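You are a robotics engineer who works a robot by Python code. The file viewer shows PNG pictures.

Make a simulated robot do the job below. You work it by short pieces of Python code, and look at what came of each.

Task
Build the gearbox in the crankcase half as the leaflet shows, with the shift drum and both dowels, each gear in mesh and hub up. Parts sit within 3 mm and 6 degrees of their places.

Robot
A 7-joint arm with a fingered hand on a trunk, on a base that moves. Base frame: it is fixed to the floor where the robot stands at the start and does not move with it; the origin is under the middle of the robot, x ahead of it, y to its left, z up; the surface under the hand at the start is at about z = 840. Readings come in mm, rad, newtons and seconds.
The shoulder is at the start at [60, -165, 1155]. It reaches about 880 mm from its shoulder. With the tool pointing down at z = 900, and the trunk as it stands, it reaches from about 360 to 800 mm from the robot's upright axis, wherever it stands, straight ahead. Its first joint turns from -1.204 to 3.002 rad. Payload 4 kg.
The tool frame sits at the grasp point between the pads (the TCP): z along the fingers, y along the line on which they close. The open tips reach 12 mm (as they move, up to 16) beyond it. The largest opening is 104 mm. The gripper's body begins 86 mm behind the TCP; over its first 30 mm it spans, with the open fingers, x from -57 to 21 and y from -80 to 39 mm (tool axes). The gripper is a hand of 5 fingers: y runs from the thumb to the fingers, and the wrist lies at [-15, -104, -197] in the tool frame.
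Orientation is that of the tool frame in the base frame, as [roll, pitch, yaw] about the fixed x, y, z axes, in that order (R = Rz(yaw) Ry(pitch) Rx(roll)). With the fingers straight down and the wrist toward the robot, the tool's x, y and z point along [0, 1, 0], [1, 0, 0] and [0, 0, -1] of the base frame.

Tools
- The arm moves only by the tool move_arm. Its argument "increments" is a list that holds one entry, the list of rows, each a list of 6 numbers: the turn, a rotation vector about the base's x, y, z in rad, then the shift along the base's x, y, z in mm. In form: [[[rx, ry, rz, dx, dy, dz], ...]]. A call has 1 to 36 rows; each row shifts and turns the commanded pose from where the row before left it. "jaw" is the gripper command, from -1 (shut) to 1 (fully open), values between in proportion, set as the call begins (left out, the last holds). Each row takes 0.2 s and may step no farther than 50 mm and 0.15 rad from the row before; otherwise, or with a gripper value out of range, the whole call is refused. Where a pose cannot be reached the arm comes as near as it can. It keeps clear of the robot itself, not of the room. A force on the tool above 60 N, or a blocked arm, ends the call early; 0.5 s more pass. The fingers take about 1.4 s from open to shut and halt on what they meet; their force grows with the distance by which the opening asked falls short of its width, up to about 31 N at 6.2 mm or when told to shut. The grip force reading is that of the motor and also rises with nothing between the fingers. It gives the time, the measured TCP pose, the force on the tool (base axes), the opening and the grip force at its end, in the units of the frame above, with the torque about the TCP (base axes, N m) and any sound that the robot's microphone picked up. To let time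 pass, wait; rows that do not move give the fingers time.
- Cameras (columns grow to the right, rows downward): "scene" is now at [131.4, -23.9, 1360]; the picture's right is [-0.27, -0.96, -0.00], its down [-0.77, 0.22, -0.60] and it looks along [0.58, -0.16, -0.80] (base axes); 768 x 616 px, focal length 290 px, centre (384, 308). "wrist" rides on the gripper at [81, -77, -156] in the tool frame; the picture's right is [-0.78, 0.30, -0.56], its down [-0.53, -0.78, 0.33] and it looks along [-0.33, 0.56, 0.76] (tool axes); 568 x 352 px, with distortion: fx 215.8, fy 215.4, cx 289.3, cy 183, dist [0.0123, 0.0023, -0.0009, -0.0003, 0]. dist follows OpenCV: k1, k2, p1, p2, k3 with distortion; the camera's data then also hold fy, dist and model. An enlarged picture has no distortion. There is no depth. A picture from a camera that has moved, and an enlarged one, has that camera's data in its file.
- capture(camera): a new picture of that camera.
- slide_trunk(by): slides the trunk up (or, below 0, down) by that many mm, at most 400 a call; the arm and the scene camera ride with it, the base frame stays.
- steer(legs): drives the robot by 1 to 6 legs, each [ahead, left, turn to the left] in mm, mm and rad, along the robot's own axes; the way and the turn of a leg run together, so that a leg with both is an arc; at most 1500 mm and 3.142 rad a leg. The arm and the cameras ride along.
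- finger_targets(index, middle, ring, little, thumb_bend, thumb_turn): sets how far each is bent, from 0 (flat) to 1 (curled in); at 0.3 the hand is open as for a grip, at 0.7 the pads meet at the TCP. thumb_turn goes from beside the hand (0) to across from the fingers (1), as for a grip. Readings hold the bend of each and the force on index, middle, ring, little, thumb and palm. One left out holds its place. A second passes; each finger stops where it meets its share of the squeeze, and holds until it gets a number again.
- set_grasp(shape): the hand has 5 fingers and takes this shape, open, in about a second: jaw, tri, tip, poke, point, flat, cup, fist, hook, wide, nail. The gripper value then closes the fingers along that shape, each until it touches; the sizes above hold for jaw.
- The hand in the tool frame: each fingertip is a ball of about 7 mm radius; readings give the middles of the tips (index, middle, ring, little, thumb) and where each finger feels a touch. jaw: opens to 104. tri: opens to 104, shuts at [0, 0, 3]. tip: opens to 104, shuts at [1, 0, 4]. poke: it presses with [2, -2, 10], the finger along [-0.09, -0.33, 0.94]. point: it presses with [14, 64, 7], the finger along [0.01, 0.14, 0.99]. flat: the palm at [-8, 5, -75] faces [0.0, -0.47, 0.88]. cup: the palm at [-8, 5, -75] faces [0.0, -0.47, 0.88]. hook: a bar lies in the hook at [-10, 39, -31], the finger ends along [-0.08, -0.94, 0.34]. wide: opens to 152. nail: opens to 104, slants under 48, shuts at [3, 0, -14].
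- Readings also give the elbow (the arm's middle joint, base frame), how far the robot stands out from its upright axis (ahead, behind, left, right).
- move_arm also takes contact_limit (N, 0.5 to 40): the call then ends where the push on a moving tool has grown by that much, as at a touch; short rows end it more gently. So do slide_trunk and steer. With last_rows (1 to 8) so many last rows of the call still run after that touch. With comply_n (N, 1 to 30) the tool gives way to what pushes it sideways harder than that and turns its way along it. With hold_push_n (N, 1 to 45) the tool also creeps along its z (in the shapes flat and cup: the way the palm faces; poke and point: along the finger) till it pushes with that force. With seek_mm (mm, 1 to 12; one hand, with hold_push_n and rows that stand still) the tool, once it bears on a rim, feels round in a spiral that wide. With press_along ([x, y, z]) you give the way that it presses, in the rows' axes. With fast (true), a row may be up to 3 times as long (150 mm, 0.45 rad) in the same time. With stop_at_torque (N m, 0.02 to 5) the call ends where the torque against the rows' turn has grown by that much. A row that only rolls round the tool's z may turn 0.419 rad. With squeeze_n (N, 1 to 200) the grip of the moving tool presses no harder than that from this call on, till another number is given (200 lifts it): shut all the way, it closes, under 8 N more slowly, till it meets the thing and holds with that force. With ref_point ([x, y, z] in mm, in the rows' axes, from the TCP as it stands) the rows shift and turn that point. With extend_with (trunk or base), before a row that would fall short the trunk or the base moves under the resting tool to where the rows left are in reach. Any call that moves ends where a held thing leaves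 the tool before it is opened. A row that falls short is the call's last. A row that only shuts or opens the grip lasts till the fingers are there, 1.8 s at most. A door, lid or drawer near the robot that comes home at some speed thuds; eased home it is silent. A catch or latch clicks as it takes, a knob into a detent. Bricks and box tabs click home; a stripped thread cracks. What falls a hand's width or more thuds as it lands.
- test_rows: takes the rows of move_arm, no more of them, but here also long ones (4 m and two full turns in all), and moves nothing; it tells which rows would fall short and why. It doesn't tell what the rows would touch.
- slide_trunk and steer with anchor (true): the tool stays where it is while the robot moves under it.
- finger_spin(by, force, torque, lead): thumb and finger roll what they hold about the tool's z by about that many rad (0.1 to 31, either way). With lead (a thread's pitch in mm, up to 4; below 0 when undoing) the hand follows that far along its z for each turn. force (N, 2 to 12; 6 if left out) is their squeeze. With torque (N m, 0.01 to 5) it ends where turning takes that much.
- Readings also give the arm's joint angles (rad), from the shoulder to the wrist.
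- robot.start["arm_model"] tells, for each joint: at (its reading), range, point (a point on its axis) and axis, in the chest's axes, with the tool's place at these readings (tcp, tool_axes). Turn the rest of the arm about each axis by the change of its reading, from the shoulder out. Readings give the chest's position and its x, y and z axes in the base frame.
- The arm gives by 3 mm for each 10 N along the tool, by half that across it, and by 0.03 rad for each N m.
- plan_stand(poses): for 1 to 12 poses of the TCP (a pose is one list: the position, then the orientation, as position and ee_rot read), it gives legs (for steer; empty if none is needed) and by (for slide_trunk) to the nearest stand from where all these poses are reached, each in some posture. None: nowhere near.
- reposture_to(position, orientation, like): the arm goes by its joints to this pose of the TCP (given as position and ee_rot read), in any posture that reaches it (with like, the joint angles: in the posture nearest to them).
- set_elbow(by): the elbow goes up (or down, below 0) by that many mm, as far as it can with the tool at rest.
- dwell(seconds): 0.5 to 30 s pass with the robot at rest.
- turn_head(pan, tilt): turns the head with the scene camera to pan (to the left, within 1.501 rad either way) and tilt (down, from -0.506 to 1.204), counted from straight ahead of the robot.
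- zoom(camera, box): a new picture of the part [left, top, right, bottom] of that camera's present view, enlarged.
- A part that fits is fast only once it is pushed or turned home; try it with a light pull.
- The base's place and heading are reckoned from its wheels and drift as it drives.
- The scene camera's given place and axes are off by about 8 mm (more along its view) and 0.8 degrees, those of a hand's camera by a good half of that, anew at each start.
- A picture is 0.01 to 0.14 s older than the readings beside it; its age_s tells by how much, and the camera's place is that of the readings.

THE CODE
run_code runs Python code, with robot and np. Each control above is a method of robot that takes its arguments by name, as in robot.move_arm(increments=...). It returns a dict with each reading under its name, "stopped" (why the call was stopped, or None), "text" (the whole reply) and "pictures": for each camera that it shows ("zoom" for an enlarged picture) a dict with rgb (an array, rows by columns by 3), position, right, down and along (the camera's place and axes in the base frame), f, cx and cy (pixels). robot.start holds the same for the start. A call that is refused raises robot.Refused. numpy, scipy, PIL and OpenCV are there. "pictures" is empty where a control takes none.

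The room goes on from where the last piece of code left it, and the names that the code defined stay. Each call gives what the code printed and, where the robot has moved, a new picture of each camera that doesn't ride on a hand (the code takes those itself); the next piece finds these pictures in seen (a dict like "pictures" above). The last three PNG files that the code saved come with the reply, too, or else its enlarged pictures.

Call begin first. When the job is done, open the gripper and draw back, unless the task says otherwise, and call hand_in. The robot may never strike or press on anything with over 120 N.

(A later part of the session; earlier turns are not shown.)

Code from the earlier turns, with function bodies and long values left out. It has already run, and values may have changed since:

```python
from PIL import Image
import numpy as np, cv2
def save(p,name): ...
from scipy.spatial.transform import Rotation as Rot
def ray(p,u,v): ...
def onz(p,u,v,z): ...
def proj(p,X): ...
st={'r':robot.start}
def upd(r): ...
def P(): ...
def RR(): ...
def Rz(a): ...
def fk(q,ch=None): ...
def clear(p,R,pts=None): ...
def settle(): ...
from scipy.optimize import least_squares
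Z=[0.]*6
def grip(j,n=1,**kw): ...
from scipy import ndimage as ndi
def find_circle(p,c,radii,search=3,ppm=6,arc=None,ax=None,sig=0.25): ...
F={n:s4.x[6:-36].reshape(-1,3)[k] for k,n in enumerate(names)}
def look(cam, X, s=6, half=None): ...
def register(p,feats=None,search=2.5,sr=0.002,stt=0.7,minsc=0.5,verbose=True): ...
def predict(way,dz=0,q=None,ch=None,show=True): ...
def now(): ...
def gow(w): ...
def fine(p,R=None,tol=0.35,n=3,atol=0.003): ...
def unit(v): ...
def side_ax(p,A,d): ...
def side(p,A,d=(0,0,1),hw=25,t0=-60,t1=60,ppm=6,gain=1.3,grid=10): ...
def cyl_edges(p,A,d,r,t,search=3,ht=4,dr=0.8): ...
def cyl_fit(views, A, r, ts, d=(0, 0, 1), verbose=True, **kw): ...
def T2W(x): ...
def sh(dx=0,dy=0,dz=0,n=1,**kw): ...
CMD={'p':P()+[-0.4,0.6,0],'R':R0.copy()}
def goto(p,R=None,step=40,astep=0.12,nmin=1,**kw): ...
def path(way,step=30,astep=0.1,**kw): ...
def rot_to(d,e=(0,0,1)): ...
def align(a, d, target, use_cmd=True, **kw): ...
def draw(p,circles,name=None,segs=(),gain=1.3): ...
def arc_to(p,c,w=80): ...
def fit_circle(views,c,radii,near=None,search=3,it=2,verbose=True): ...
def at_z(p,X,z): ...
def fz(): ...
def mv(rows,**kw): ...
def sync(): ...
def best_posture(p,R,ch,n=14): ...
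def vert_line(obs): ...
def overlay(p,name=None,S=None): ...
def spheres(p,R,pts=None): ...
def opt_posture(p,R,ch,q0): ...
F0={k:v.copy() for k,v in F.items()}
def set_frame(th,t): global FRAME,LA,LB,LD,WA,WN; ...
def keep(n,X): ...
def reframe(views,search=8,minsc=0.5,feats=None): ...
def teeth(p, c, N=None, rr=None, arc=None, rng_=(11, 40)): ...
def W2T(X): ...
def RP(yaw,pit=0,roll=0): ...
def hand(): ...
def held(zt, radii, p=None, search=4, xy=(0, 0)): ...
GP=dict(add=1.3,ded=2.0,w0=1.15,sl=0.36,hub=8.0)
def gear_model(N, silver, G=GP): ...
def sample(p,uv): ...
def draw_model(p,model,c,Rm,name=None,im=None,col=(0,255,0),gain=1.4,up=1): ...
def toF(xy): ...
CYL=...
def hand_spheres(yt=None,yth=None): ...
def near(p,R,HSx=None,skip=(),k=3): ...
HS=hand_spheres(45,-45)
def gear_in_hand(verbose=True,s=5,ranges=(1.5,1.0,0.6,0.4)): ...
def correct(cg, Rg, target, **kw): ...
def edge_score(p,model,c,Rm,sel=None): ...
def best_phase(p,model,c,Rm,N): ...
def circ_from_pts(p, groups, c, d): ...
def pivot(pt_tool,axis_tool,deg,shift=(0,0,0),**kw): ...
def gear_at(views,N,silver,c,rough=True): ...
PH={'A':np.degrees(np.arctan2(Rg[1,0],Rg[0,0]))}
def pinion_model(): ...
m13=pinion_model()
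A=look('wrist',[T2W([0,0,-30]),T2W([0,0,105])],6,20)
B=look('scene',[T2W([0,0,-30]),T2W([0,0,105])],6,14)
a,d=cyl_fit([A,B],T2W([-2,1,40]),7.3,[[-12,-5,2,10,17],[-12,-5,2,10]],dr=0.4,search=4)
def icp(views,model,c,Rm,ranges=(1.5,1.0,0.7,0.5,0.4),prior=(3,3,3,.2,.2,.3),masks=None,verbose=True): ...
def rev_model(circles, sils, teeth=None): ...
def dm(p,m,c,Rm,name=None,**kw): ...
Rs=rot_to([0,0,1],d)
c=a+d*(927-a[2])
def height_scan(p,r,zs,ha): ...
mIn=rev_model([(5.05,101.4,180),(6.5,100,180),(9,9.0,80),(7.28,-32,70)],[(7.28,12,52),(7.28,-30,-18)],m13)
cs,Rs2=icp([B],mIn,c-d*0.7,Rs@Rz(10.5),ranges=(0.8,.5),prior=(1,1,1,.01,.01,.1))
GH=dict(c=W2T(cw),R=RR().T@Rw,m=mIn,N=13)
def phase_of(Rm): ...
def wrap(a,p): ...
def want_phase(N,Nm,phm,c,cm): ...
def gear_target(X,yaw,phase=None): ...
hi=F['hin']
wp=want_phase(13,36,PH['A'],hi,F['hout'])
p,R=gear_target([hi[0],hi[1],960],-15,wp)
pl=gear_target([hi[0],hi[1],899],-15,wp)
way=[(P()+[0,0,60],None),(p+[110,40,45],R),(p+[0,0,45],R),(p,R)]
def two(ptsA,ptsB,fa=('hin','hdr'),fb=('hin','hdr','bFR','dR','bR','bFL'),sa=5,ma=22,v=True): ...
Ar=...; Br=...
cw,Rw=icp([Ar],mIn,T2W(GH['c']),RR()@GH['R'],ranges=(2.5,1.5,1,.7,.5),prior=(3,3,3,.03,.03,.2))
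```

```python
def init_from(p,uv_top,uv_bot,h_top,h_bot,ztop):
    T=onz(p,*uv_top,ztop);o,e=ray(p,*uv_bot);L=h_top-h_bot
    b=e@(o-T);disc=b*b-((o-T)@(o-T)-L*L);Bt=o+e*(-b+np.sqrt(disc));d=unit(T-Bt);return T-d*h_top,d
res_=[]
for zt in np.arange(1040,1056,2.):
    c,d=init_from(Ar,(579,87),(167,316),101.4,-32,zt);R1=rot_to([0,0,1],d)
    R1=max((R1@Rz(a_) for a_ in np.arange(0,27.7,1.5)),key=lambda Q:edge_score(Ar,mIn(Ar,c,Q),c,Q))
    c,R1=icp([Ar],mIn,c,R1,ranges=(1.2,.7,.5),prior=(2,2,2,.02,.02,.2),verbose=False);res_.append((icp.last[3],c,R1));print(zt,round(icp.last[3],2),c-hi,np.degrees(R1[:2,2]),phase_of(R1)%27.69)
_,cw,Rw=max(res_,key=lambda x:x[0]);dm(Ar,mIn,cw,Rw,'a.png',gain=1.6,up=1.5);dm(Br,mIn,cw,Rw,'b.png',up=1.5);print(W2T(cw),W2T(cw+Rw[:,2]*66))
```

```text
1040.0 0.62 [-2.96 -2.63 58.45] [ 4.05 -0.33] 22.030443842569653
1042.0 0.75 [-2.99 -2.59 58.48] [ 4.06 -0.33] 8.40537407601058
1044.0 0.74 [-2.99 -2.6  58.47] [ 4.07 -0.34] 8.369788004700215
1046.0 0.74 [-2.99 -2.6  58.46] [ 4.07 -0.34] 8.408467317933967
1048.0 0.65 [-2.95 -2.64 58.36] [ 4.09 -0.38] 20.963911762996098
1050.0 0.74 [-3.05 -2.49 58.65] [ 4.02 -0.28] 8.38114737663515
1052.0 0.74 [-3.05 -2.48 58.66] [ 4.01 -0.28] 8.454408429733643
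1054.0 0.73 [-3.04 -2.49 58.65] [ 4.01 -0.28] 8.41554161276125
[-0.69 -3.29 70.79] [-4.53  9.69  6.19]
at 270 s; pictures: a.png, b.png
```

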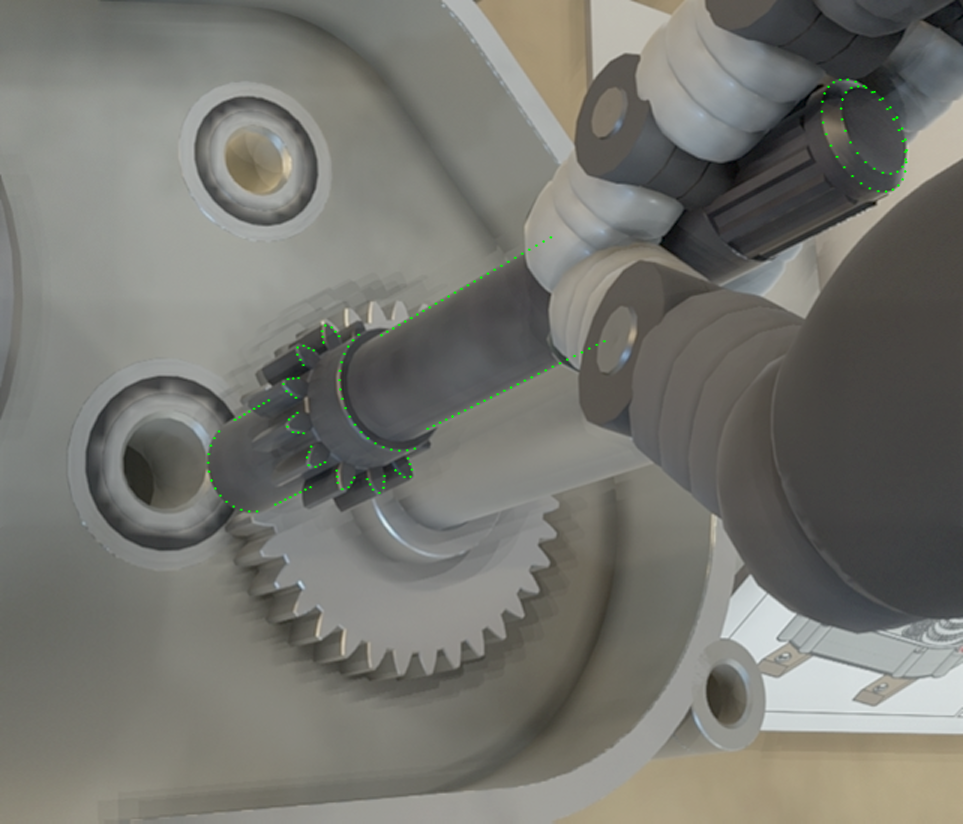

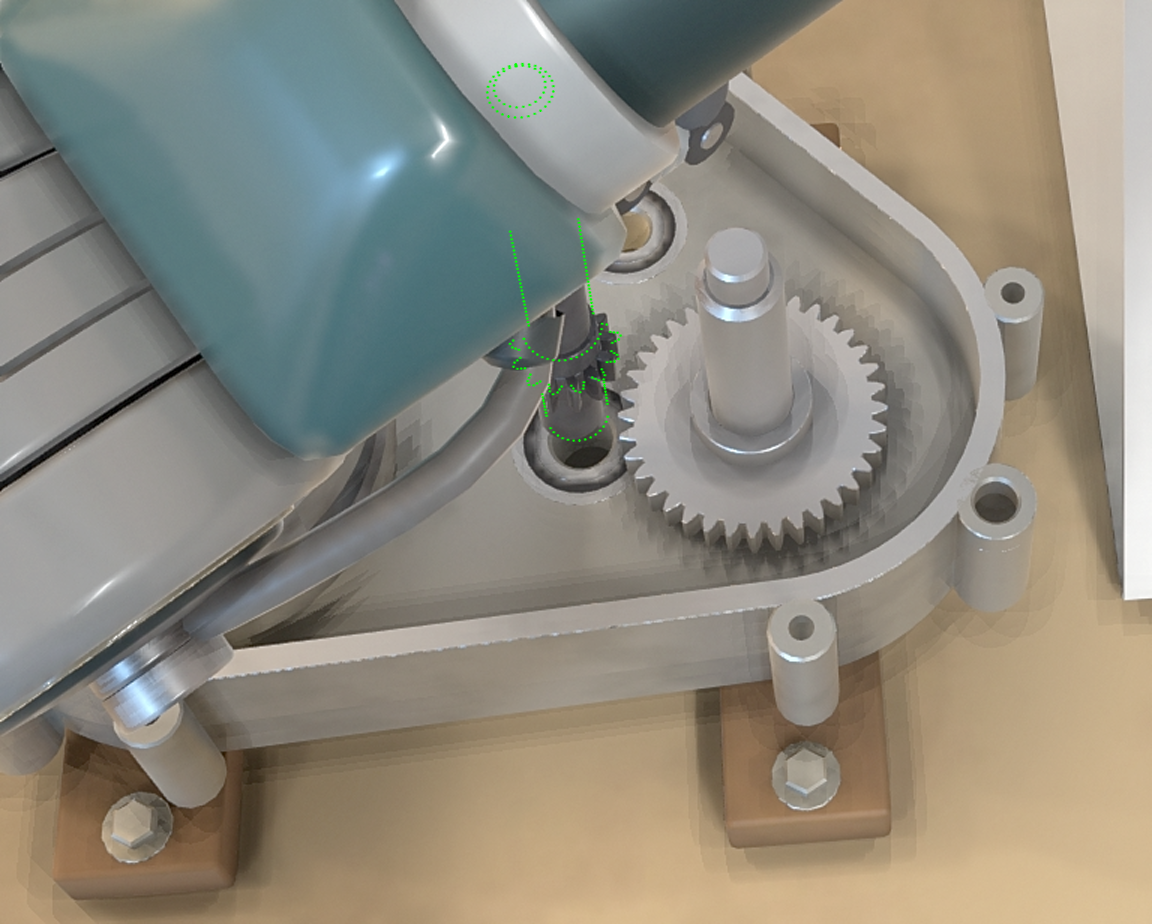

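```python
GH.update(c=W2T(cw),R=RR().T@Rw)
def place(c,Rm,target,phase=None,N=None,**kw):
    Q=rot_to(Rm[:,2])
    if phase is not None: Q=Rz(wrap(phase-phase_of(Q@Rm),360/N))@Q
    return goto(np.array(target)+Q@(P()-c),Q@RR(),**kw)
def track(ptsA,fa=('hin','hdr'),ranges=(2.5,1.5,1,.7,.5),ma=22,sa=5,prior=(3,3,3,.03,.03,.2),rephase=True):
    A=look('wrist',ptsA,sa,ma);Ar=register(A,fa,minsc=0.6,verbose=False);m=GH['m']
    c,R1=icp([Ar],m,T2W(GH['c']),RR()@GH['R'],ranges=ranges,prior=prior,verbose=False)
    if rephase and GH.get('N'):
        mm=lambda Q:m(Ar,c,Q) if callable(m) else m
        R1=max((R1@Rz(a_) for a_ in np.linspace(-.5,.5,20,endpoint=False)*360/GH['N']),key=lambda Q:edge_score(Ar,mm(Q),c,Q,mm(Q)[2]==0))
    c,R1=icp([Ar],m,c,R1,ranges=(.7,.5),prior=prior)
    GH.update(c=W2T(c),R=RR().T@R1);return Ar,c,R1
print('want',wp%27.69,'have',phase_of(Rw)%27.69)
place(cw,Rw,hi+[0,0,36],wp,13,step=8,astep=0.05);mv([Z]);hand();now()
Ar,cw,Rw=track([T2W([0,0,-30]),F['hin'],F['hdr'],F['hout']+[-30,0,10]]);print('foot',cw-32*Rw[:,2]-hi,'dphase',wrap(phase_of(Rw)-wp,27.69),GH['c']);dm(Ar,mIn,cw,Rw,'a.png',gain=1.6,up=1.5);
```

```text
want 21.747549355557872 have 8.40537407601058
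  w 3.7 F 18.2 [18.5, 20.1, 0.0, 0.0, 11.8, 0.0] tips [[8.3, 3.4, 3.3], [-11.9, 14.1, 5.9], [2.0, -3.2, -0.7]] touch [[4.7, 4.3, 5.0], [-8.7, 11.3, 5.4], None, None, [3.6, 1.7, 1.7]]
q [1.682, -0.03, -2.065, 2.192, -2.386, 1.712, -0.826] elbow [412.5, -202.3, 1316.9] clear [116. 334.]
  fit c [405.55  32.11 924.9 ] tilt deg [0.7 0. ] phase 21.49 inl 139 / 217
foot [-1.69  0.29  3.5 ] dphase -0.2588277915684163 [ 0.55 -4.1  71.65]
at 273 s; pictures: scene, a.png
```

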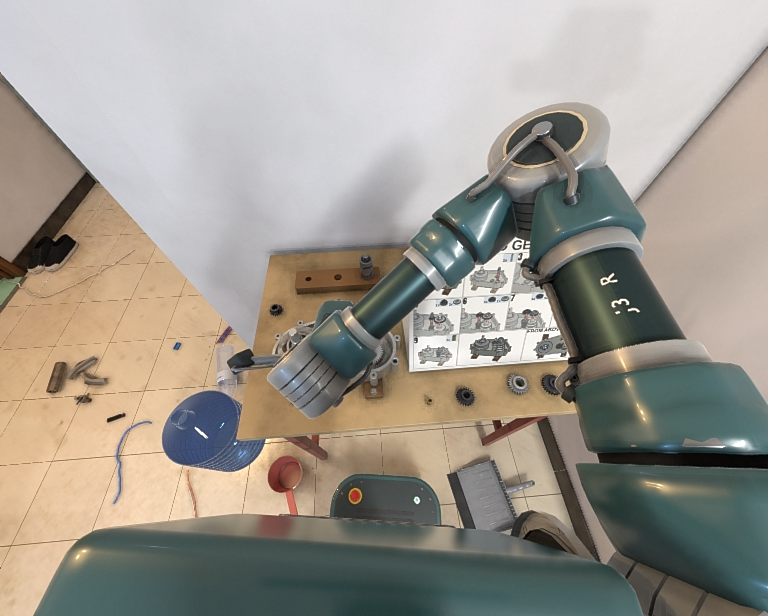

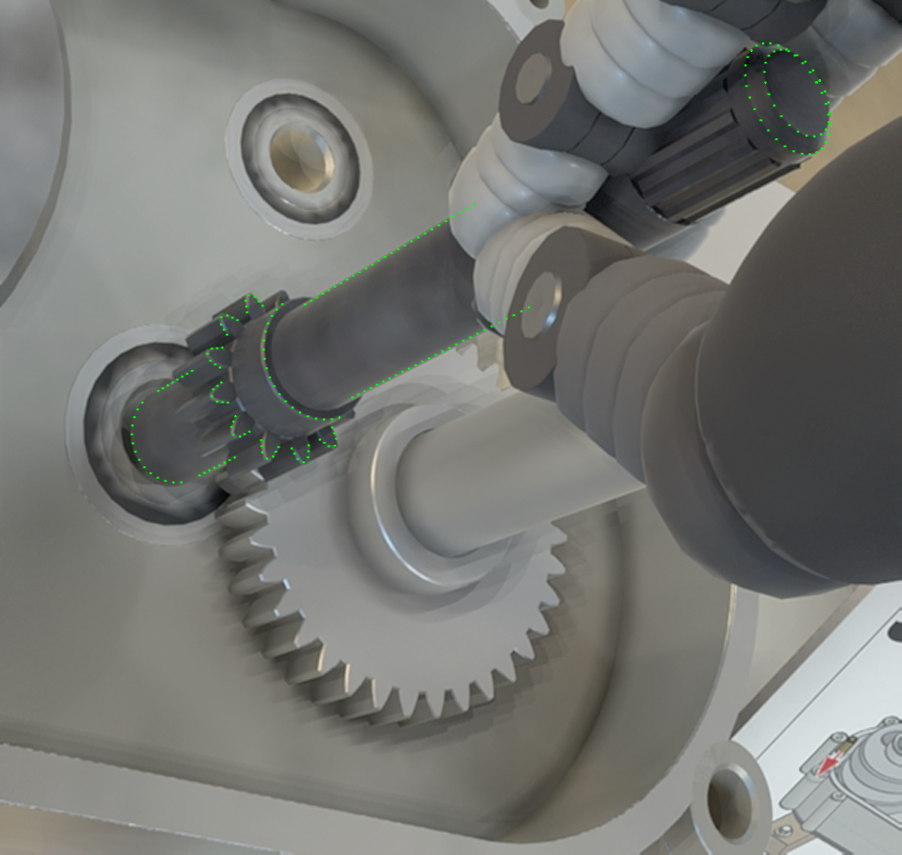

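```python
sh(1.4,-0.2,-1);r=sh(0,0,-10,5,contact_limit=4);print(P(),fz());hand()
Ar,cw,Rw=track([T2W([0,0,-30]),F['hin'],F['hdr'],F['hout']+[-30,0,10]]);print('foot',cw-32*Rw[:,2]-hi,'dphase',wrap(phase_of(Rw)-wp,27.69),GH['c']);dm(Ar,mIn,cw,Rw,'a.png',gain=1.6,up=1.5);
```

```text
[395.4  36.7 985.6] [ 0.37 -0.75 -2.44]
  w 3.7 F 17.7 [18.0, 20.0, 0.0, 0.0, 11.8, 0.1] tips [[8.3, 3.4, 3.3], [-11.9, 14.1, 5.9], [3.2, -3.1, 0.6]] touch [[5.0, 5.7, 3.8], [-8.9, 11.9, 5.3], None, None, [3.1, 1.3, 1.2]]
  fit c [408.24  31.65 914.83] tilt deg [-0.1  1. ] phase 21.15 inl 154 / 217
foot [ 1.49 -0.71 -6.56] dphase -0.600413567324944 [-0.87 -1.46 72.36]
at 275 s; pictures: scene, a.png
```

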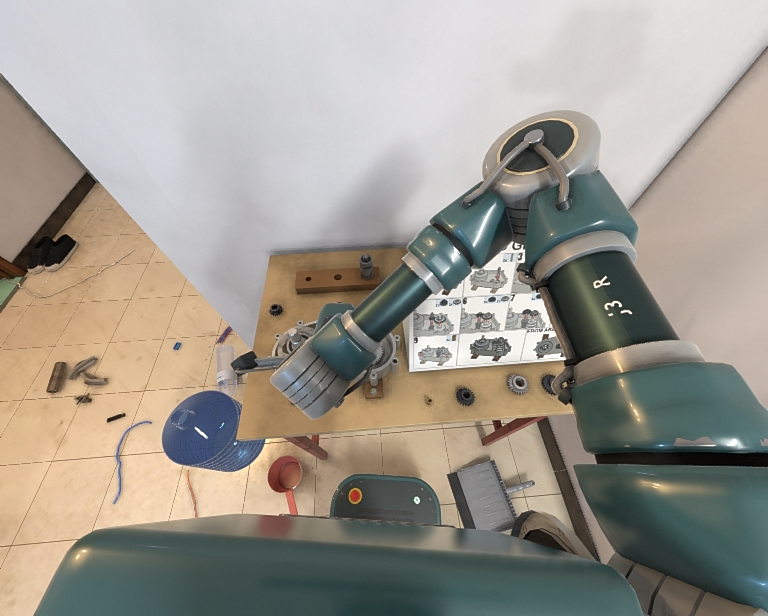

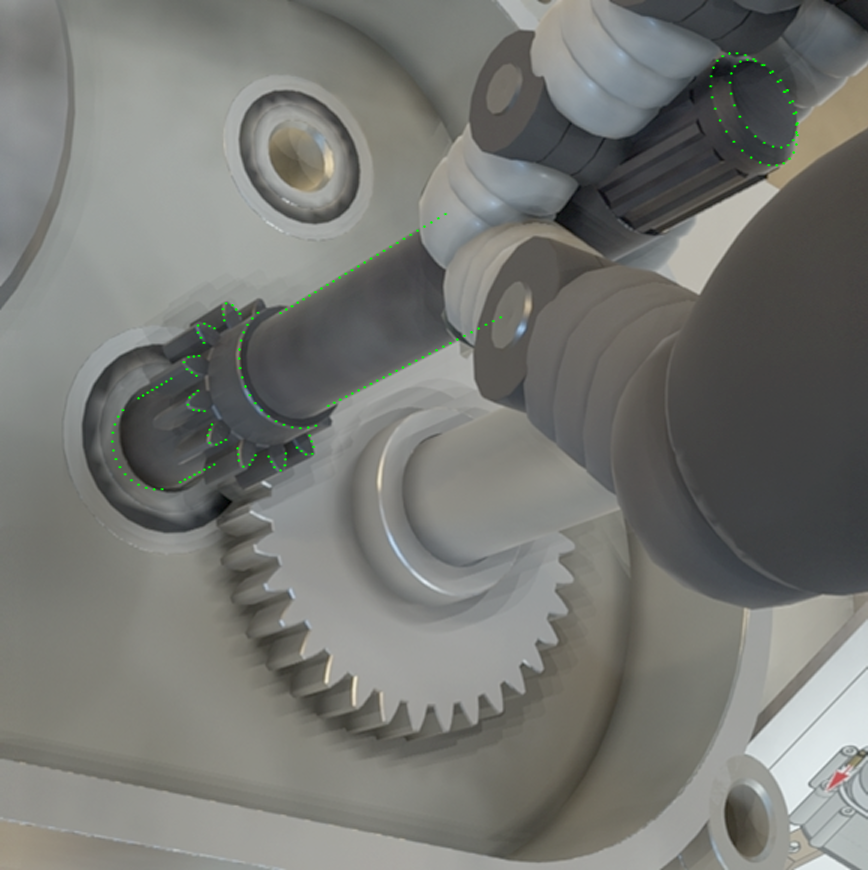

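```python
def lower(total,step=3,lim=4,fmax=1.5):
    done=0
    while done<total-1e-6:
        s=min(step,total-done);r=sh(0,0,-s,max(1,int(round(s/1.5))),contact_limit=lim);done+=s;f=np.array(mv([Z]*2)['mean force']);print('  ',P(),f)
        if r['stopped'] or f[2]>fmax: return True
    return False
print(lower(21));hand()
Ar,cw,Rw=track([T2W([0,0,-30]),F['hin'],F['hdr'],F['hout']+[-30,0,10]]);print('pinion top',cw-hi,'dphase',wrap(phase_of(Rw)-wp,27.69),GH['c']);dm(Ar,mIn,cw,Rw,'a.png',gain=1.6,up=1.5);
```

```text
[395.8  37.  981.5] [ 0.08 -0.53 -1.83]
   [397.2  36.4 978.9] [ 0.67 -0.65 -2.18]
   [396.9  37.6 975. ] [ 0.49 -0.76 -1.9 ]
   [396.3  37.9 973.3] [ 0.61 -0.61 -1.73]
   [396.9  35.9 969.7] [ 0.44 -0.68 -2.64]
STOP/SHORT: stopped in row 2: the force on the tool changed by as much as was asked; the commanded pose now lies on the row's line, as far along as the tool got 2.2 0.005
   [397.2  36.7 968.5] [ 0.07 -1.02 -1.36]
True
  w 3.7 F 18.3 [18.0, 20.3, 0.0, 0.0, 12.0, 0.0] tips [[8.3, 3.4, 3.3], [-11.9, 14.1, 5.9], [1.6, -3.7, 0.1]] touch [[5.0, 5.3, 3.5], [-9.3, 12.3, 6.0], None, None, [3.5, 1.5, 0.4]]
  fit c [407.26  32.07 899.01] tilt deg [0.  1.3] phase 21.32 inl 145 / 217
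pinion top [0.45 0.27 9.61] dphase -0.42425224835340636 [-0.52 -3.69 70.27]
at 283 s; pictures: scene, a.png
```

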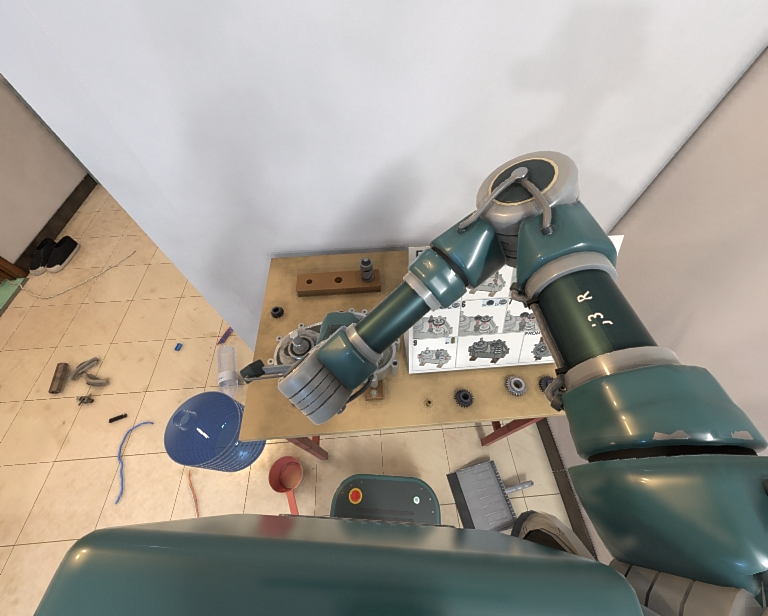

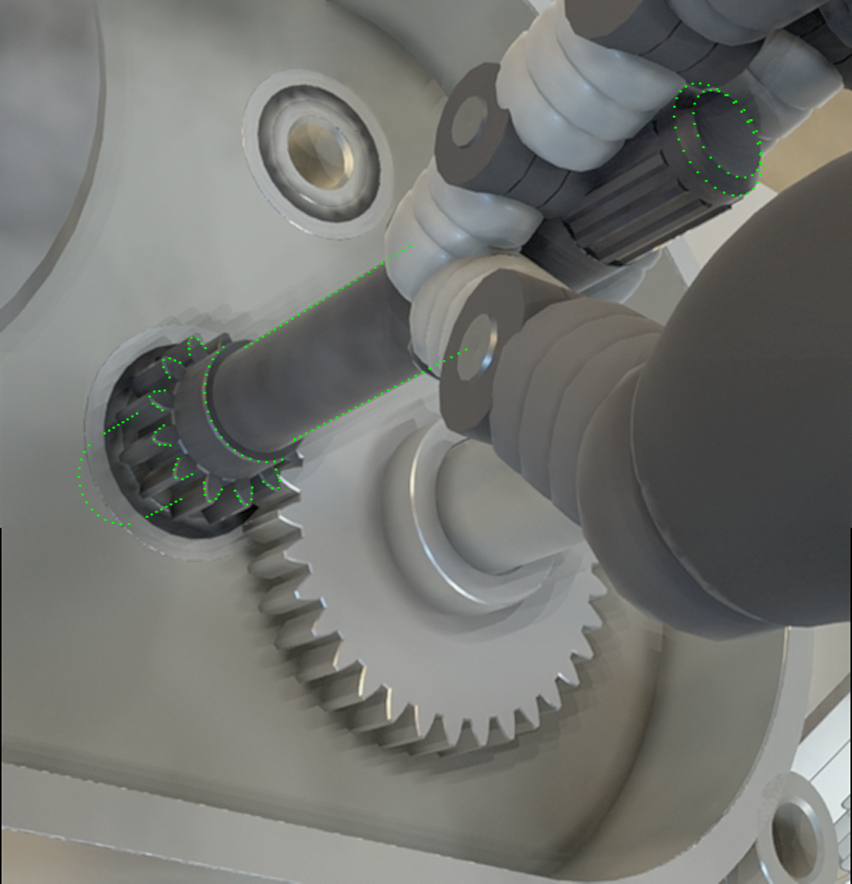

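```python
for j in(-0.8,-0.6,-0.25): grip(j);print(P(),st['r']['ft_force']);hand()
d_=RR()@[-2,6,0];sh(d_[0],d_[1],0);sh(0,0,60,6,contact_limit=4);goto([455,60,1075],RP(10));settle();now()
Ar,Br=two([hi+[0,0,112],F['hin'],F['hdr'],F['hout']+[-30,0,10],F['hout']+[0,-35,10]],[hi+[0,0,112],F['hin'],F['hdr'],F['bFR'],F['dR'],F['bFL']],fa=('hdr','bB1','bB2'),fb=('hdr','bFR','dR','bR','bFL'))
cw,Rw=icp([Ar,Br],mIn,hi+[0,0,9.6],Rz(wp),prior=(2,2,2,.03,.03,.2));print(cw-hi,cw+101.4*Rw[:,2]-hi)
m,cg,Rg=gear_at([Ar,Br],36,True,F['hout']+[0,0,9.6],False);print(cg-F['hout'])
dm(Ar,mIn,cw,Rw,'a.png');save(Br,'b.png')
```

```text
[394.3  36.9 967.9] [-3.6, -3.2, -1.6]
  w 12.6 F 0.0 [20.6, 21.4, 0.1, 0.1, 0.1, 0.0] tips [[9.1, 7.7, 2.6], [-11.3, 19.2, 5.5], [0.4, -12.7, 3.1]] touch [[6.0, 10.1, 6.3], [-6.6, 16.9, 4.4], None, None, None]
[394.5  31.4 966.9] [1.4, -10.9, 0.1]
  w 19.9 F 0.1 [3.4, 10.9, 0.1, 0.1, 0.0, 0.0] tips [[10.1, 22.3, 5.2], [-6.2, 8.5, -1.1], [-0.1, -18.2, 2.7]] touch [[7.8, 17.5, 4.0], [-2.0, 13.8, -3.0], None, None, None]
[395.5  33.5 967.1] [-0.1, -1.5, 0.4]
  w 40.7 F 0.1 [0.0, 0.0, 0.1, 0.0, 0.0, 0.0] tips [[7.9, 26.8, 4.6], [-8.7, 27.0, 3.2], [0.1, -28.2, 3.4]] touch [None, None, None, None, None]
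q [1.78, 0.197, -1.815, 2.047, -2.136, 1.395, -1.353] elbow [405.5, -280.7, 1357.0] clear [112. 265.]
   hdr [0.18 0.24] 0.86
   bB2 [ 0.46 -0.09] 0.61
  reg [-0.36 -0.17 -0.42] [-0.13  0.28  0.45] rms px 0.34
   hdr [-0.29  1.22] 0.88
   bFR [-0.25  1.29] 0.52
   dR [-0.29  1.25] 0.52
   bR [-0.14  1.32] 0.59
   bFL [-0.3   1.09] 0.64
  reg [0.03 1.23 0.16] [ 0.51 -0.18 -0.24] rms px 0.17
  fit c [407.28  31.82 898.55] tilt deg [-0.3  0.1] phase -63.95 inl 274 / 434
[0.46 0.03 9.15] [ -0.06   0.25 110.55]
  fit c [411.98 -10.83 899.2 ] tilt deg [-0.3 -0. ] phase 5.91 inl 532 / 816
[-0.44 -0.14  9.8 ]
at 293 s; pictures: scene, a.png, b.png
```

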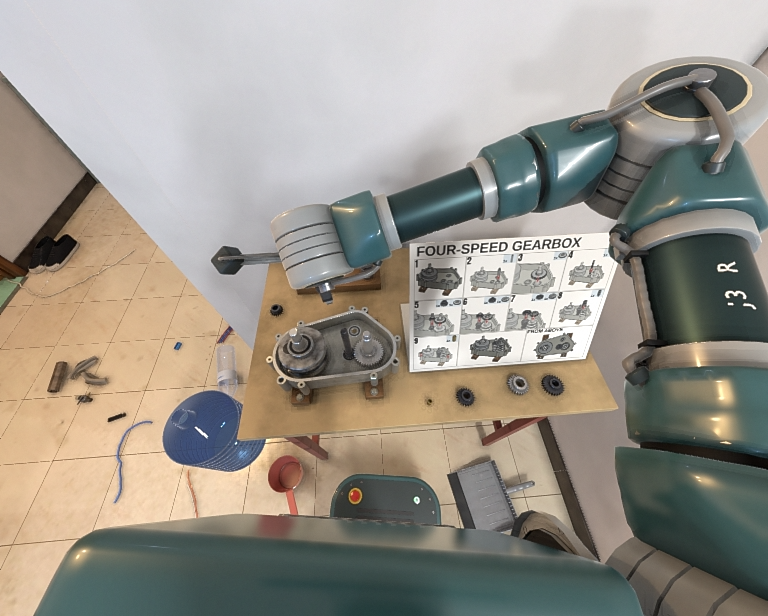

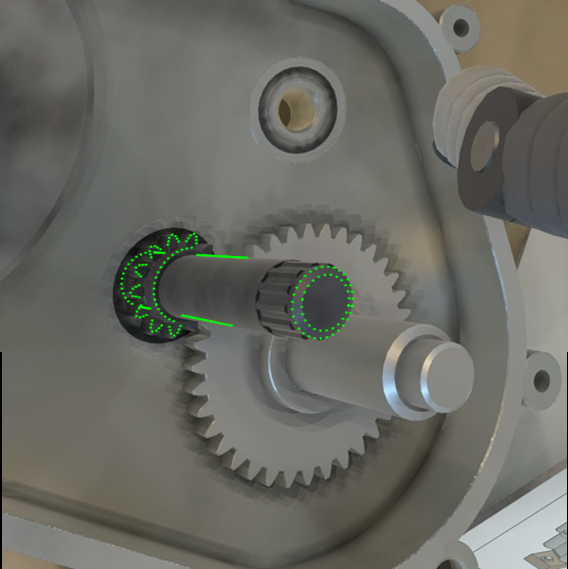

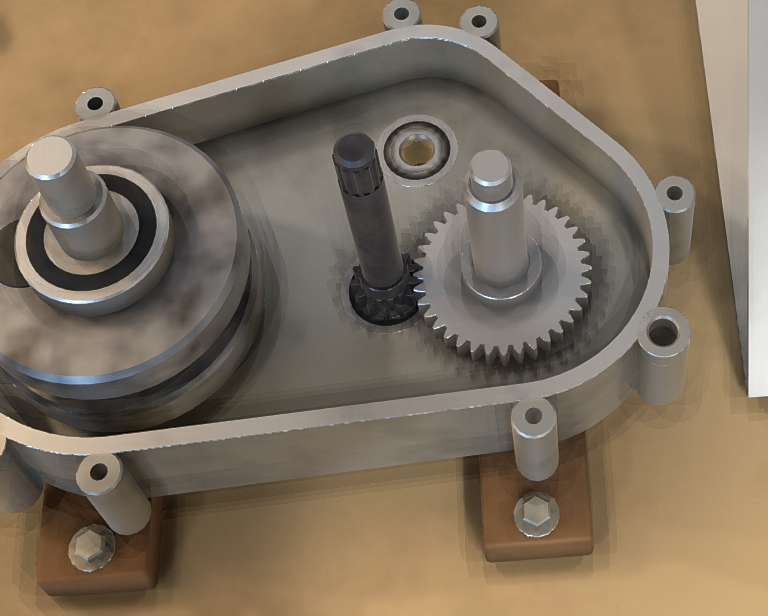

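```python
keep('sin',cw+101.4*Rw[:,2]);CYL['in']=(F0['sin'][0],F0['sin'][1],7.4,1000)
g=F['dk1'].copy();Rg_=RP(5,-0.5)
print(near([g[0],g[1],850],Rg_,hand_spheres(30,-30),skip=('dk1',)))
predict([([g[0],g[1],1075],Rg_),([g[0],g[1],850],Rg_)])
for yaw in(-20,20,35): print(yaw,near([g[0],g[1],850],RP(yaw),hand_spheres(30,-30),skip=('dk1',)))
```

```text
[(34.7, 6, 'stand0'), (50.3, 14, 'stand1'), (52.1, 22, 'bL2')]
  to [ 540.46  245.37 1075.  ] err 0.0 q [ 1.68 -0.36 -1.77  1.14 -2.04  1.32 -1.61] elbow [ 385.  -91. 1323.] min clear leaf,wall [123. 154.]
  to [540.46 245.37 850.  ] err 4.7 q [ 1.02 -0.4  -1.65  0.82 -2.71  1.16 -1.71] elbow [ 334.  -77. 1130.] min clear leaf,wall [127. 154.]
-20 [(24.9, 6, 'stand0'), (43.3, 6, 'stand1'), (63.0, 22, 'bL2')]
20 [(33.6, 14, 'stand0'), (47.6, 14, 'stand1'), (49.2, 12, 'bL2')]
35 [(33.4, 14, 'stand0'), (49.5, 12, 'bL2'), (49.7, 14, 'stand1')]
at 293 s; pictures: none, as the robot has not moved
```

```python
def trunk_to(z,anchor=True):
    d=z-st['r']['chest position'][2]
    r=upd(robot.slide_trunk(by=float(d),anchor=anchor));sync();print('trunk',r['stopped'],r['chest position'],P())
goto([520,200,1075],RP(20),step=30);trunk_to(1170);now()
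Rg_=RP(20,-0.5);predict([([g[0],g[1],1000],Rg_),([g[0],g[1],850],Rg_)])
path([([g[0],g[1],1040],Rg_),([g[0],g[1],888],Rg_)],jaw=-0.1);settle();now()
m17=gear_model(17,False)
def find_gear(g,N,silver,ztop=857.5,search=4):
    A=look('wrist',[g],5,42);c,sc=find_circle(A,np.r_[g[:2],ztop],[14.8,10.15] if silver else [11.55,7.6],search)
    m=gear_model(N,silver);c=c-[0,0,8];cg,Rg=icp([A],m,c,best_phase(A,m,c,np.eye(3),N),ranges=(.8,.5,.4),prior=(2,2,.15,.002,.002,.2));return A,m,cg,Rg
A,m,cg,Rg=find_gear(g,17,False);dm(A,m,cg,Rg,'a.png',gain=1.8);print(W2T(cg))
```

```text
trunk None [17.8, -64.3, 1171.0] [ 518.2  198.5 1073.9]
q [1.749, -0.122, -1.456, 1.436, -2.021, 1.459, -1.916] elbow [404.1, -169.1, 1229.4] clear [130. 183.]
  to [ 540.46  245.37 1000.  ] err 0.0 q [ 1.63 -0.26 -1.56  1.22 -2.12  1.32 -1.93] elbow [ 398. -122. 1191.] min clear leaf,wall [106. 153.]
  to [540.46 245.37 850.  ] err 0.0 q [ 1.4  -0.28 -1.76  1.15 -2.31  1.13 -1.82] elbow [ 390. -114. 1112.] min clear leaf,wall [ 71. 153.]
q [1.419, -0.274, -1.658, 1.182, -2.311, 1.222, -1.883] elbow [390.8, -116.9, 1121.1] clear [ 74. 153.]
  fit c [540.66 246.67 848.76] tilt deg [ 0.4 -0. ] phase 15.0 inl 186 / 256
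[-0.26 -2.78 40.33]
at 301 s; pictures: scene, a.png
```

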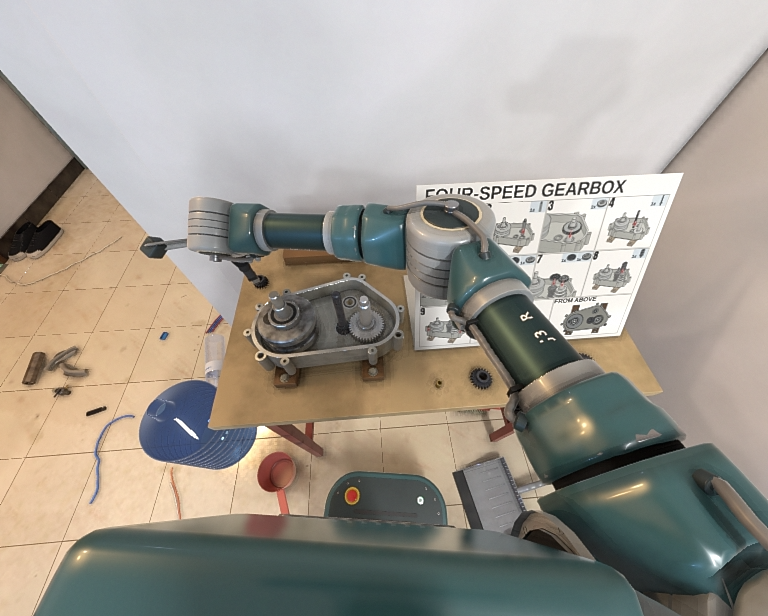

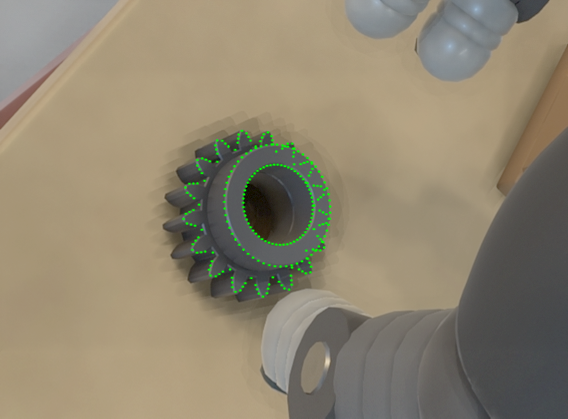

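```python
def arm_near(q=None,ch=None):
    pp,Rr,pts,_=fk(st['r']['joint angles'] if q is None else q,ch);S=spheres(pp,Rr,pts)[len(HS):];out=[]
    for n in('cshaft','in','out','drum'):
        x,y,rad,top=CYL[n];xy=toF([x,y])[0];d=np.hypot(np.maximum(np.linalg.norm(S[:,:2]-xy,axis=1)-rad,0),np.maximum(S[:,2]-top,0))-S[:,3];out.append((round(float(d.min())),n))
    return sorted(out)[:2]
def now():
    pp,Rr,pts,_=fk(st['r']['joint angles']);print('q',st['r']['joint angles'],'elbow',st['r']['elbow'],'clear',np.round(clear(pp,Rr,pts)),arm_near())
now();print(arm_near(predict([([g[0],g[1],850],Rg_)])))
r=upd(robot.set_elbow(by=40));print(r['stopped']);now();print(P(),CMD['p']);print(arm_near(predict([([g[0],g[1],850],Rg_)])))
```

```text
q [1.419, -0.274, -1.658, 1.182, -2.311, 1.222, -1.883] elbow [390.8, -116.9, 1121.1] clear [ 74. 153.] [(53, 'cshaft'), (67, 'in')]
  to [540.46 245.37 850.  ] err 0.0 q [ 1.35 -0.27 -1.71  1.15 -2.37  1.16 -1.85] elbow [ 389. -116. 1100.] min clear leaf,wall [ 66. 152.]
[(18, 'cshaft'), (35, 'in')]
None
q [1.515, -0.291, -1.791, 1.178, -2.19, 1.133, -1.808] elbow [398.4, -114.3, 1153.1] clear [ 87. 153.] [(56, 'cshaft'), (81, 'in')]
[542.9 247.9 888.9] [540.46 245.37 888.  ]
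  to [540.46 245.37 850.  ] err 0.0 q [ 1.45 -0.29 -1.85  1.15 -2.25  1.08 -1.77] elbow [ 393. -110. 1131.] min clear leaf,wall [ 78. 152.]
[(24, 'cshaft'), (50, 'in')]
at 302 s; pictures: scene
```

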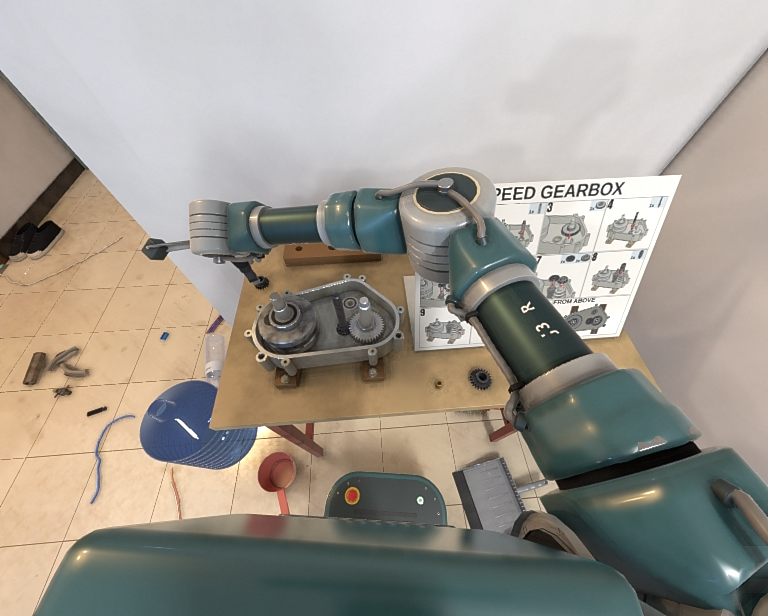

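```python
def servo(p,R=None,tol=1.0,n=2):
    for _ in range(n):
        d=np.array(p)-P();rv=np.zeros(3) if R is None else Rot.from_matrix(R@RR().T).as_rotvec()
        if np.linalg.norm(d[:2])<tol and abs(d[2])<2 and np.linalg.norm(rv)<0.012: break
        mv([[float(x) for x in list(rv*0.7)+list(d*0.7)],Z]);sync()
def jaw_for(w): return float(np.clip(w/52-1,-1,1))
def pick_gear(cg,Rg,m,N,R,press=8,sq=12,lift=10):
    ro=N*1.75/2+1.3;off=R@[0,-(ro+5-np.sqrt((ro+5)**2-81))/2,0]
    tgt=np.r_[cg[:2]+off[:2],cg[2]+9]
    goto(tgt,R,step=8,contact_limit=4,jaw=jaw_for(2*ro+13));mv([Z]);servo(tgt,R);print('over',P()-tgt)
    sh(0,0,-12,8,contact_limit=2);print('touch',P(),fz());z0=P()[2];sh(0,0,0.6)
    grip(jaw_for(2*ro+1));grip(-1,squeeze_n=3);print('light',P(),fz());hand()
    sh(0,0,-5,5,contact_limit=press);print('press',P(),fz());hand()
    grip(-1,2,squeeze_n=sq);print('squeeze',P(),fz());hand()
    GH.update(c=W2T(cg),R=RR().T@Rg,m=m,N=N);print(GH['c'])
    sh(0,0,lift,5);print('lift',P(),fz());hand()
sync();pick_gear(cg,Rg,m17,17,Rg_);now()
A,c1,R1=gear_in_hand(ranges=(2.5,1.5,1,.6,.4));dm(A,m17,c1,R1,'a.png',gain=1.8,up=1.5);
```

```text
over [-0.51 -0.12  0.74]
STOP/SHORT: stopped in row 6: the force on the tool changed by as much as was asked; the commanded pose now lies on the row's line, as far along as the tool got 6.2 0.008
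touch [539.6 245.5 851.9] [0.27 0.03 0.68]
light [539.6 245.9 852.3] [-0.43  0.05  0.89]
  w 25.2 F 3.1 [1.3, 2.2, 0.0, 0.1, 3.9, 0.0] tips [[8.2, 22.0, 3.8], [-8.1, 19.9, 2.9], [0.2, -21.9, 3.4]] touch [[5.6, 15.6, 3.7], [-6.0, 14.7, 3.9], None, None, [-0.2, -16.6, 5.2]]
STOP/SHORT: stopped in row 5: the force on the tool changed by as much as was asked; the commanded pose now lies on the row's line, as far along as the tool got 4.6 0.007
press [539.7 246.  852.1] [-0.21  0.6   1.77]
  w 25.4 F 2.4 [1.4, 2.2, 0.0, 0.0, 4.7, 0.0] tips [[8.2, 22.0, 3.8], [-7.2, 20.5, 3.9], [-1.1, -21.4, 2.7]] touch [[5.5, 15.0, 4.2], [-6.2, 14.4, 3.4], None, None, [-0.9, -18.3, 5.6]]
squeeze [539.5 245.2 851.7] [-0.44  0.15  0.62]
  w 24.5 F 12.1 [6.0, 6.7, 0.1, 0.0, 12.4, 0.1] tips [[8.4, 19.5, 4.9], [-9.8, 18.5, 3.9], [-2.8, -20.1, 3.0]] touch [[7.1, 16.1, 3.7], [-6.6, 14.8, 3.9], None, None, [-1.9, -15.4, 2.7]]
[1.02 1.46 2.96]
lift [537.7 245.3 862.5] [-0.04  0.12 -0.26]
  w 23.6 F 12.0 [6.2, 6.5, 0.1, 0.1, 11.4, 0.0] tips [[8.4, 19.5, 4.9], [-9.5, 17.1, 4.0], [-1.6, -20.6, 2.9]] touch [[7.0, 15.8, 3.6], [-6.5, 15.1, 3.8], None, None, [-1.1, -15.4, 3.0]]
q [1.351, -0.274, -1.67, 1.176, -2.386, 1.211, -1.861] elbow [389.0, -121.2, 1102.1] clear [ 67. 158.] [(26, 'cshaft'), (43, 'in')]
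in hand [-2.45  4.7   8.7 ] tilt(tool) [ 5.9 -2.9] world [543.03 244.61 853.85] [-5.3  4.4] inl 0.29
at 316 s; pictures: scene, a.png
```

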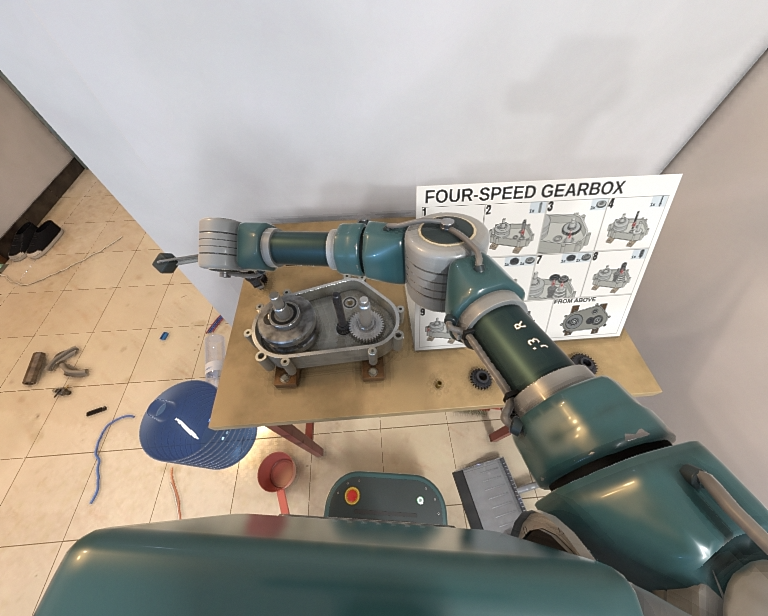

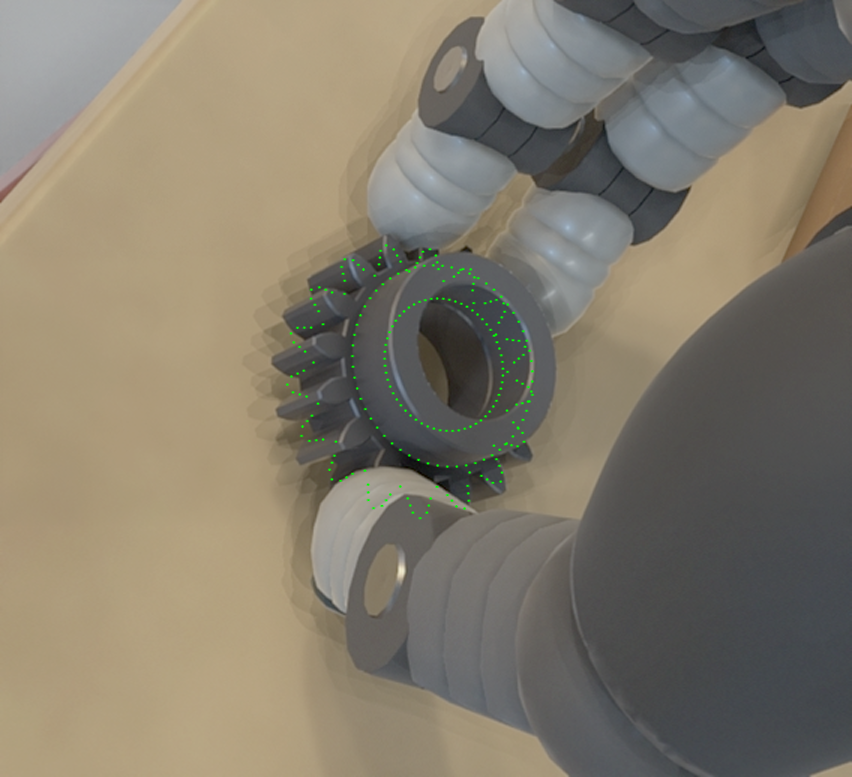

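```python
def gear_model(N,silver,G=GP,_old=gear_model): return _old(N,silver,G)
def vis_model(N,silver):
    pts,tan,kind=gear_model(N,silver);rh=14.8 if silver else 11.55
    def m(p,c,Rm):
        v=Rm.T@(p['position']-c);k=np.ones(len(pts),bool);t=kind<=2
        for h in(4,8):
            q=pts[:,:2]+(v[:2]-pts[:,:2])*h/v[2];k&=~(t&(np.linalg.norm(q,axis=1)<rh+0.4))
        return pts[k],tan[k],kind[k]
    return m
def M_(m,p,c,R): return m(p,c,R) if callable(m) else m
def bphase(p,m,c,R1,N): return max((R1@Rz(a_) for a_ in np.linspace(-.5,.5,20,endpoint=False)*360/N),key=lambda Q:(lambda mm:edge_score(p,mm,c,Q,mm[2]==0))(M_(m,p,c,Q)))
def fit_held(A,tilts=((0,0),(6,0),(-6,0),(0,6),(0,-6)),search=4,dzs=(0,)):
    m=GH['m'];N=GH['N'];radii=[14.8,10.15] if GH['silver'] else [11.55,7.6];c0=T2W(GH['c']);R00=RR()@GH['R'];out=[]
    for tx,ty in tilts:
      for dz in dzs:
        R1=Rot.from_rotvec(np.radians([tx,ty,0])).as_matrix()@R00
        h,sc=find_circle(A,c0+(8+dz)*R00[:,2],radii,search,ax=(R1[:,0],R1[:,1]));c=h-8*R1[:,2]
        c,R1=icp([A],m,c,bphase(A,m,c,R1,N),ranges=(1,.7),verbose=False);c,R1=icp([A],m,c,bphase(A,m,c,R1,N),ranges=(.6,.4),verbose=False)
        out.append((edge_score(A,M_(m,A,c,R1),c,R1),icp.last[3],c,R1))
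    s,inl,c,R1=max(out,key=lambda o:o[0]);GH.update(c=W2T(c),R=RR().T@R1)
    print('in hand',GH['c'],'tilt(tool)',np.degrees(GH['R'][:2,2]).round(1),'| world',c,np.degrees(R1[:2,2]).round(1),'score',round(float(s),2),'inl',round(inl,2));return c,R1
GH.update(c=np.array([0,0,2.]),R=RR().T@Rg,m=vis_model(17,False),N=17,silver=False)
c1,R1=fit_held(A);dm(A,GH['m'],c1,R1,'a.png',gain=1.8,up=1.5);
```

```text
in hand [-1.71  4.46  3.03] tilt(tool) [0.  1.7] | world [542.51 245.2  859.51] [1.  0.4] score 0.73 inl 0.69
at 316 s; pictures: a.png
```

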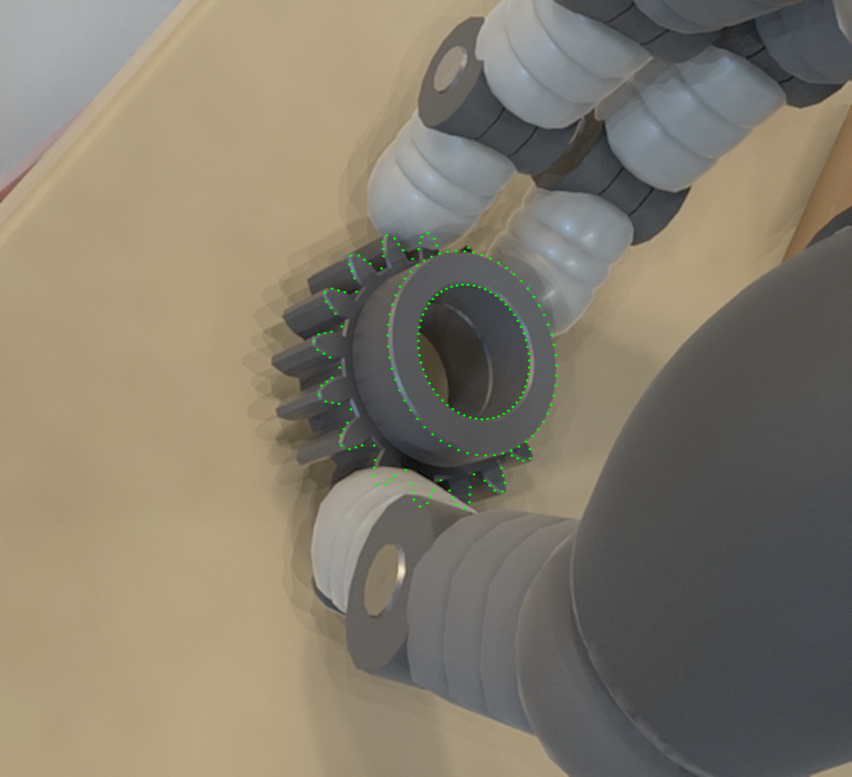

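```python
im=dm(A,GH['m'],c1,R1,gain=1.8,up=1.5)
for k in(0,1,4):
    X=T2W(st['r']['fingertips'][k]);uv=proj(A,X)*1.5;cv2.circle(im,tuple(int(16*a) for a in uv),int(16*1.5*7*A['f']/((X-A['position'])@A['along'])),(255,255,0),1,cv2.LINE_AA,4)
    uv=proj(A,T2W(st['r']['touch'][k]))*1.5;cv2.drawMarker(im,tuple(int(a) for a in uv),(255,0,0),0,12,2)
Image.fromarray(im).save('a.png');r,ok,K,_=icp.last
T=[]
for i in range(6): r=mv([Z]);T.append([r['touch'][k] for k in(0,1,4)])
print(np.mean(T,0),np.std(T,0));hand()
```

```text
[[  7.4   15.8    4.05]
 [ -7.02  14.43   4.02]
 [ -1.03 -15.63   2.82]] [[0.52 0.76 0.28]
 [0.2  0.59 0.23]
 [0.37 0.44 0.34]]
  w 22.6 F 11.9 [6.1, 5.3, 0.0, 0.0, 11.9, 0.0] tips [[8.3, 19.2, 4.6], [-8.4, 18.9, 3.8], [-1.5, -21.4, 2.7]] touch [[7.3, 15.3, 3.7], [-7.0, 13.6, 4.1], None, None, [-1.7, -15.9, 3.1]]
at 318 s; pictures: scene, a.png
```

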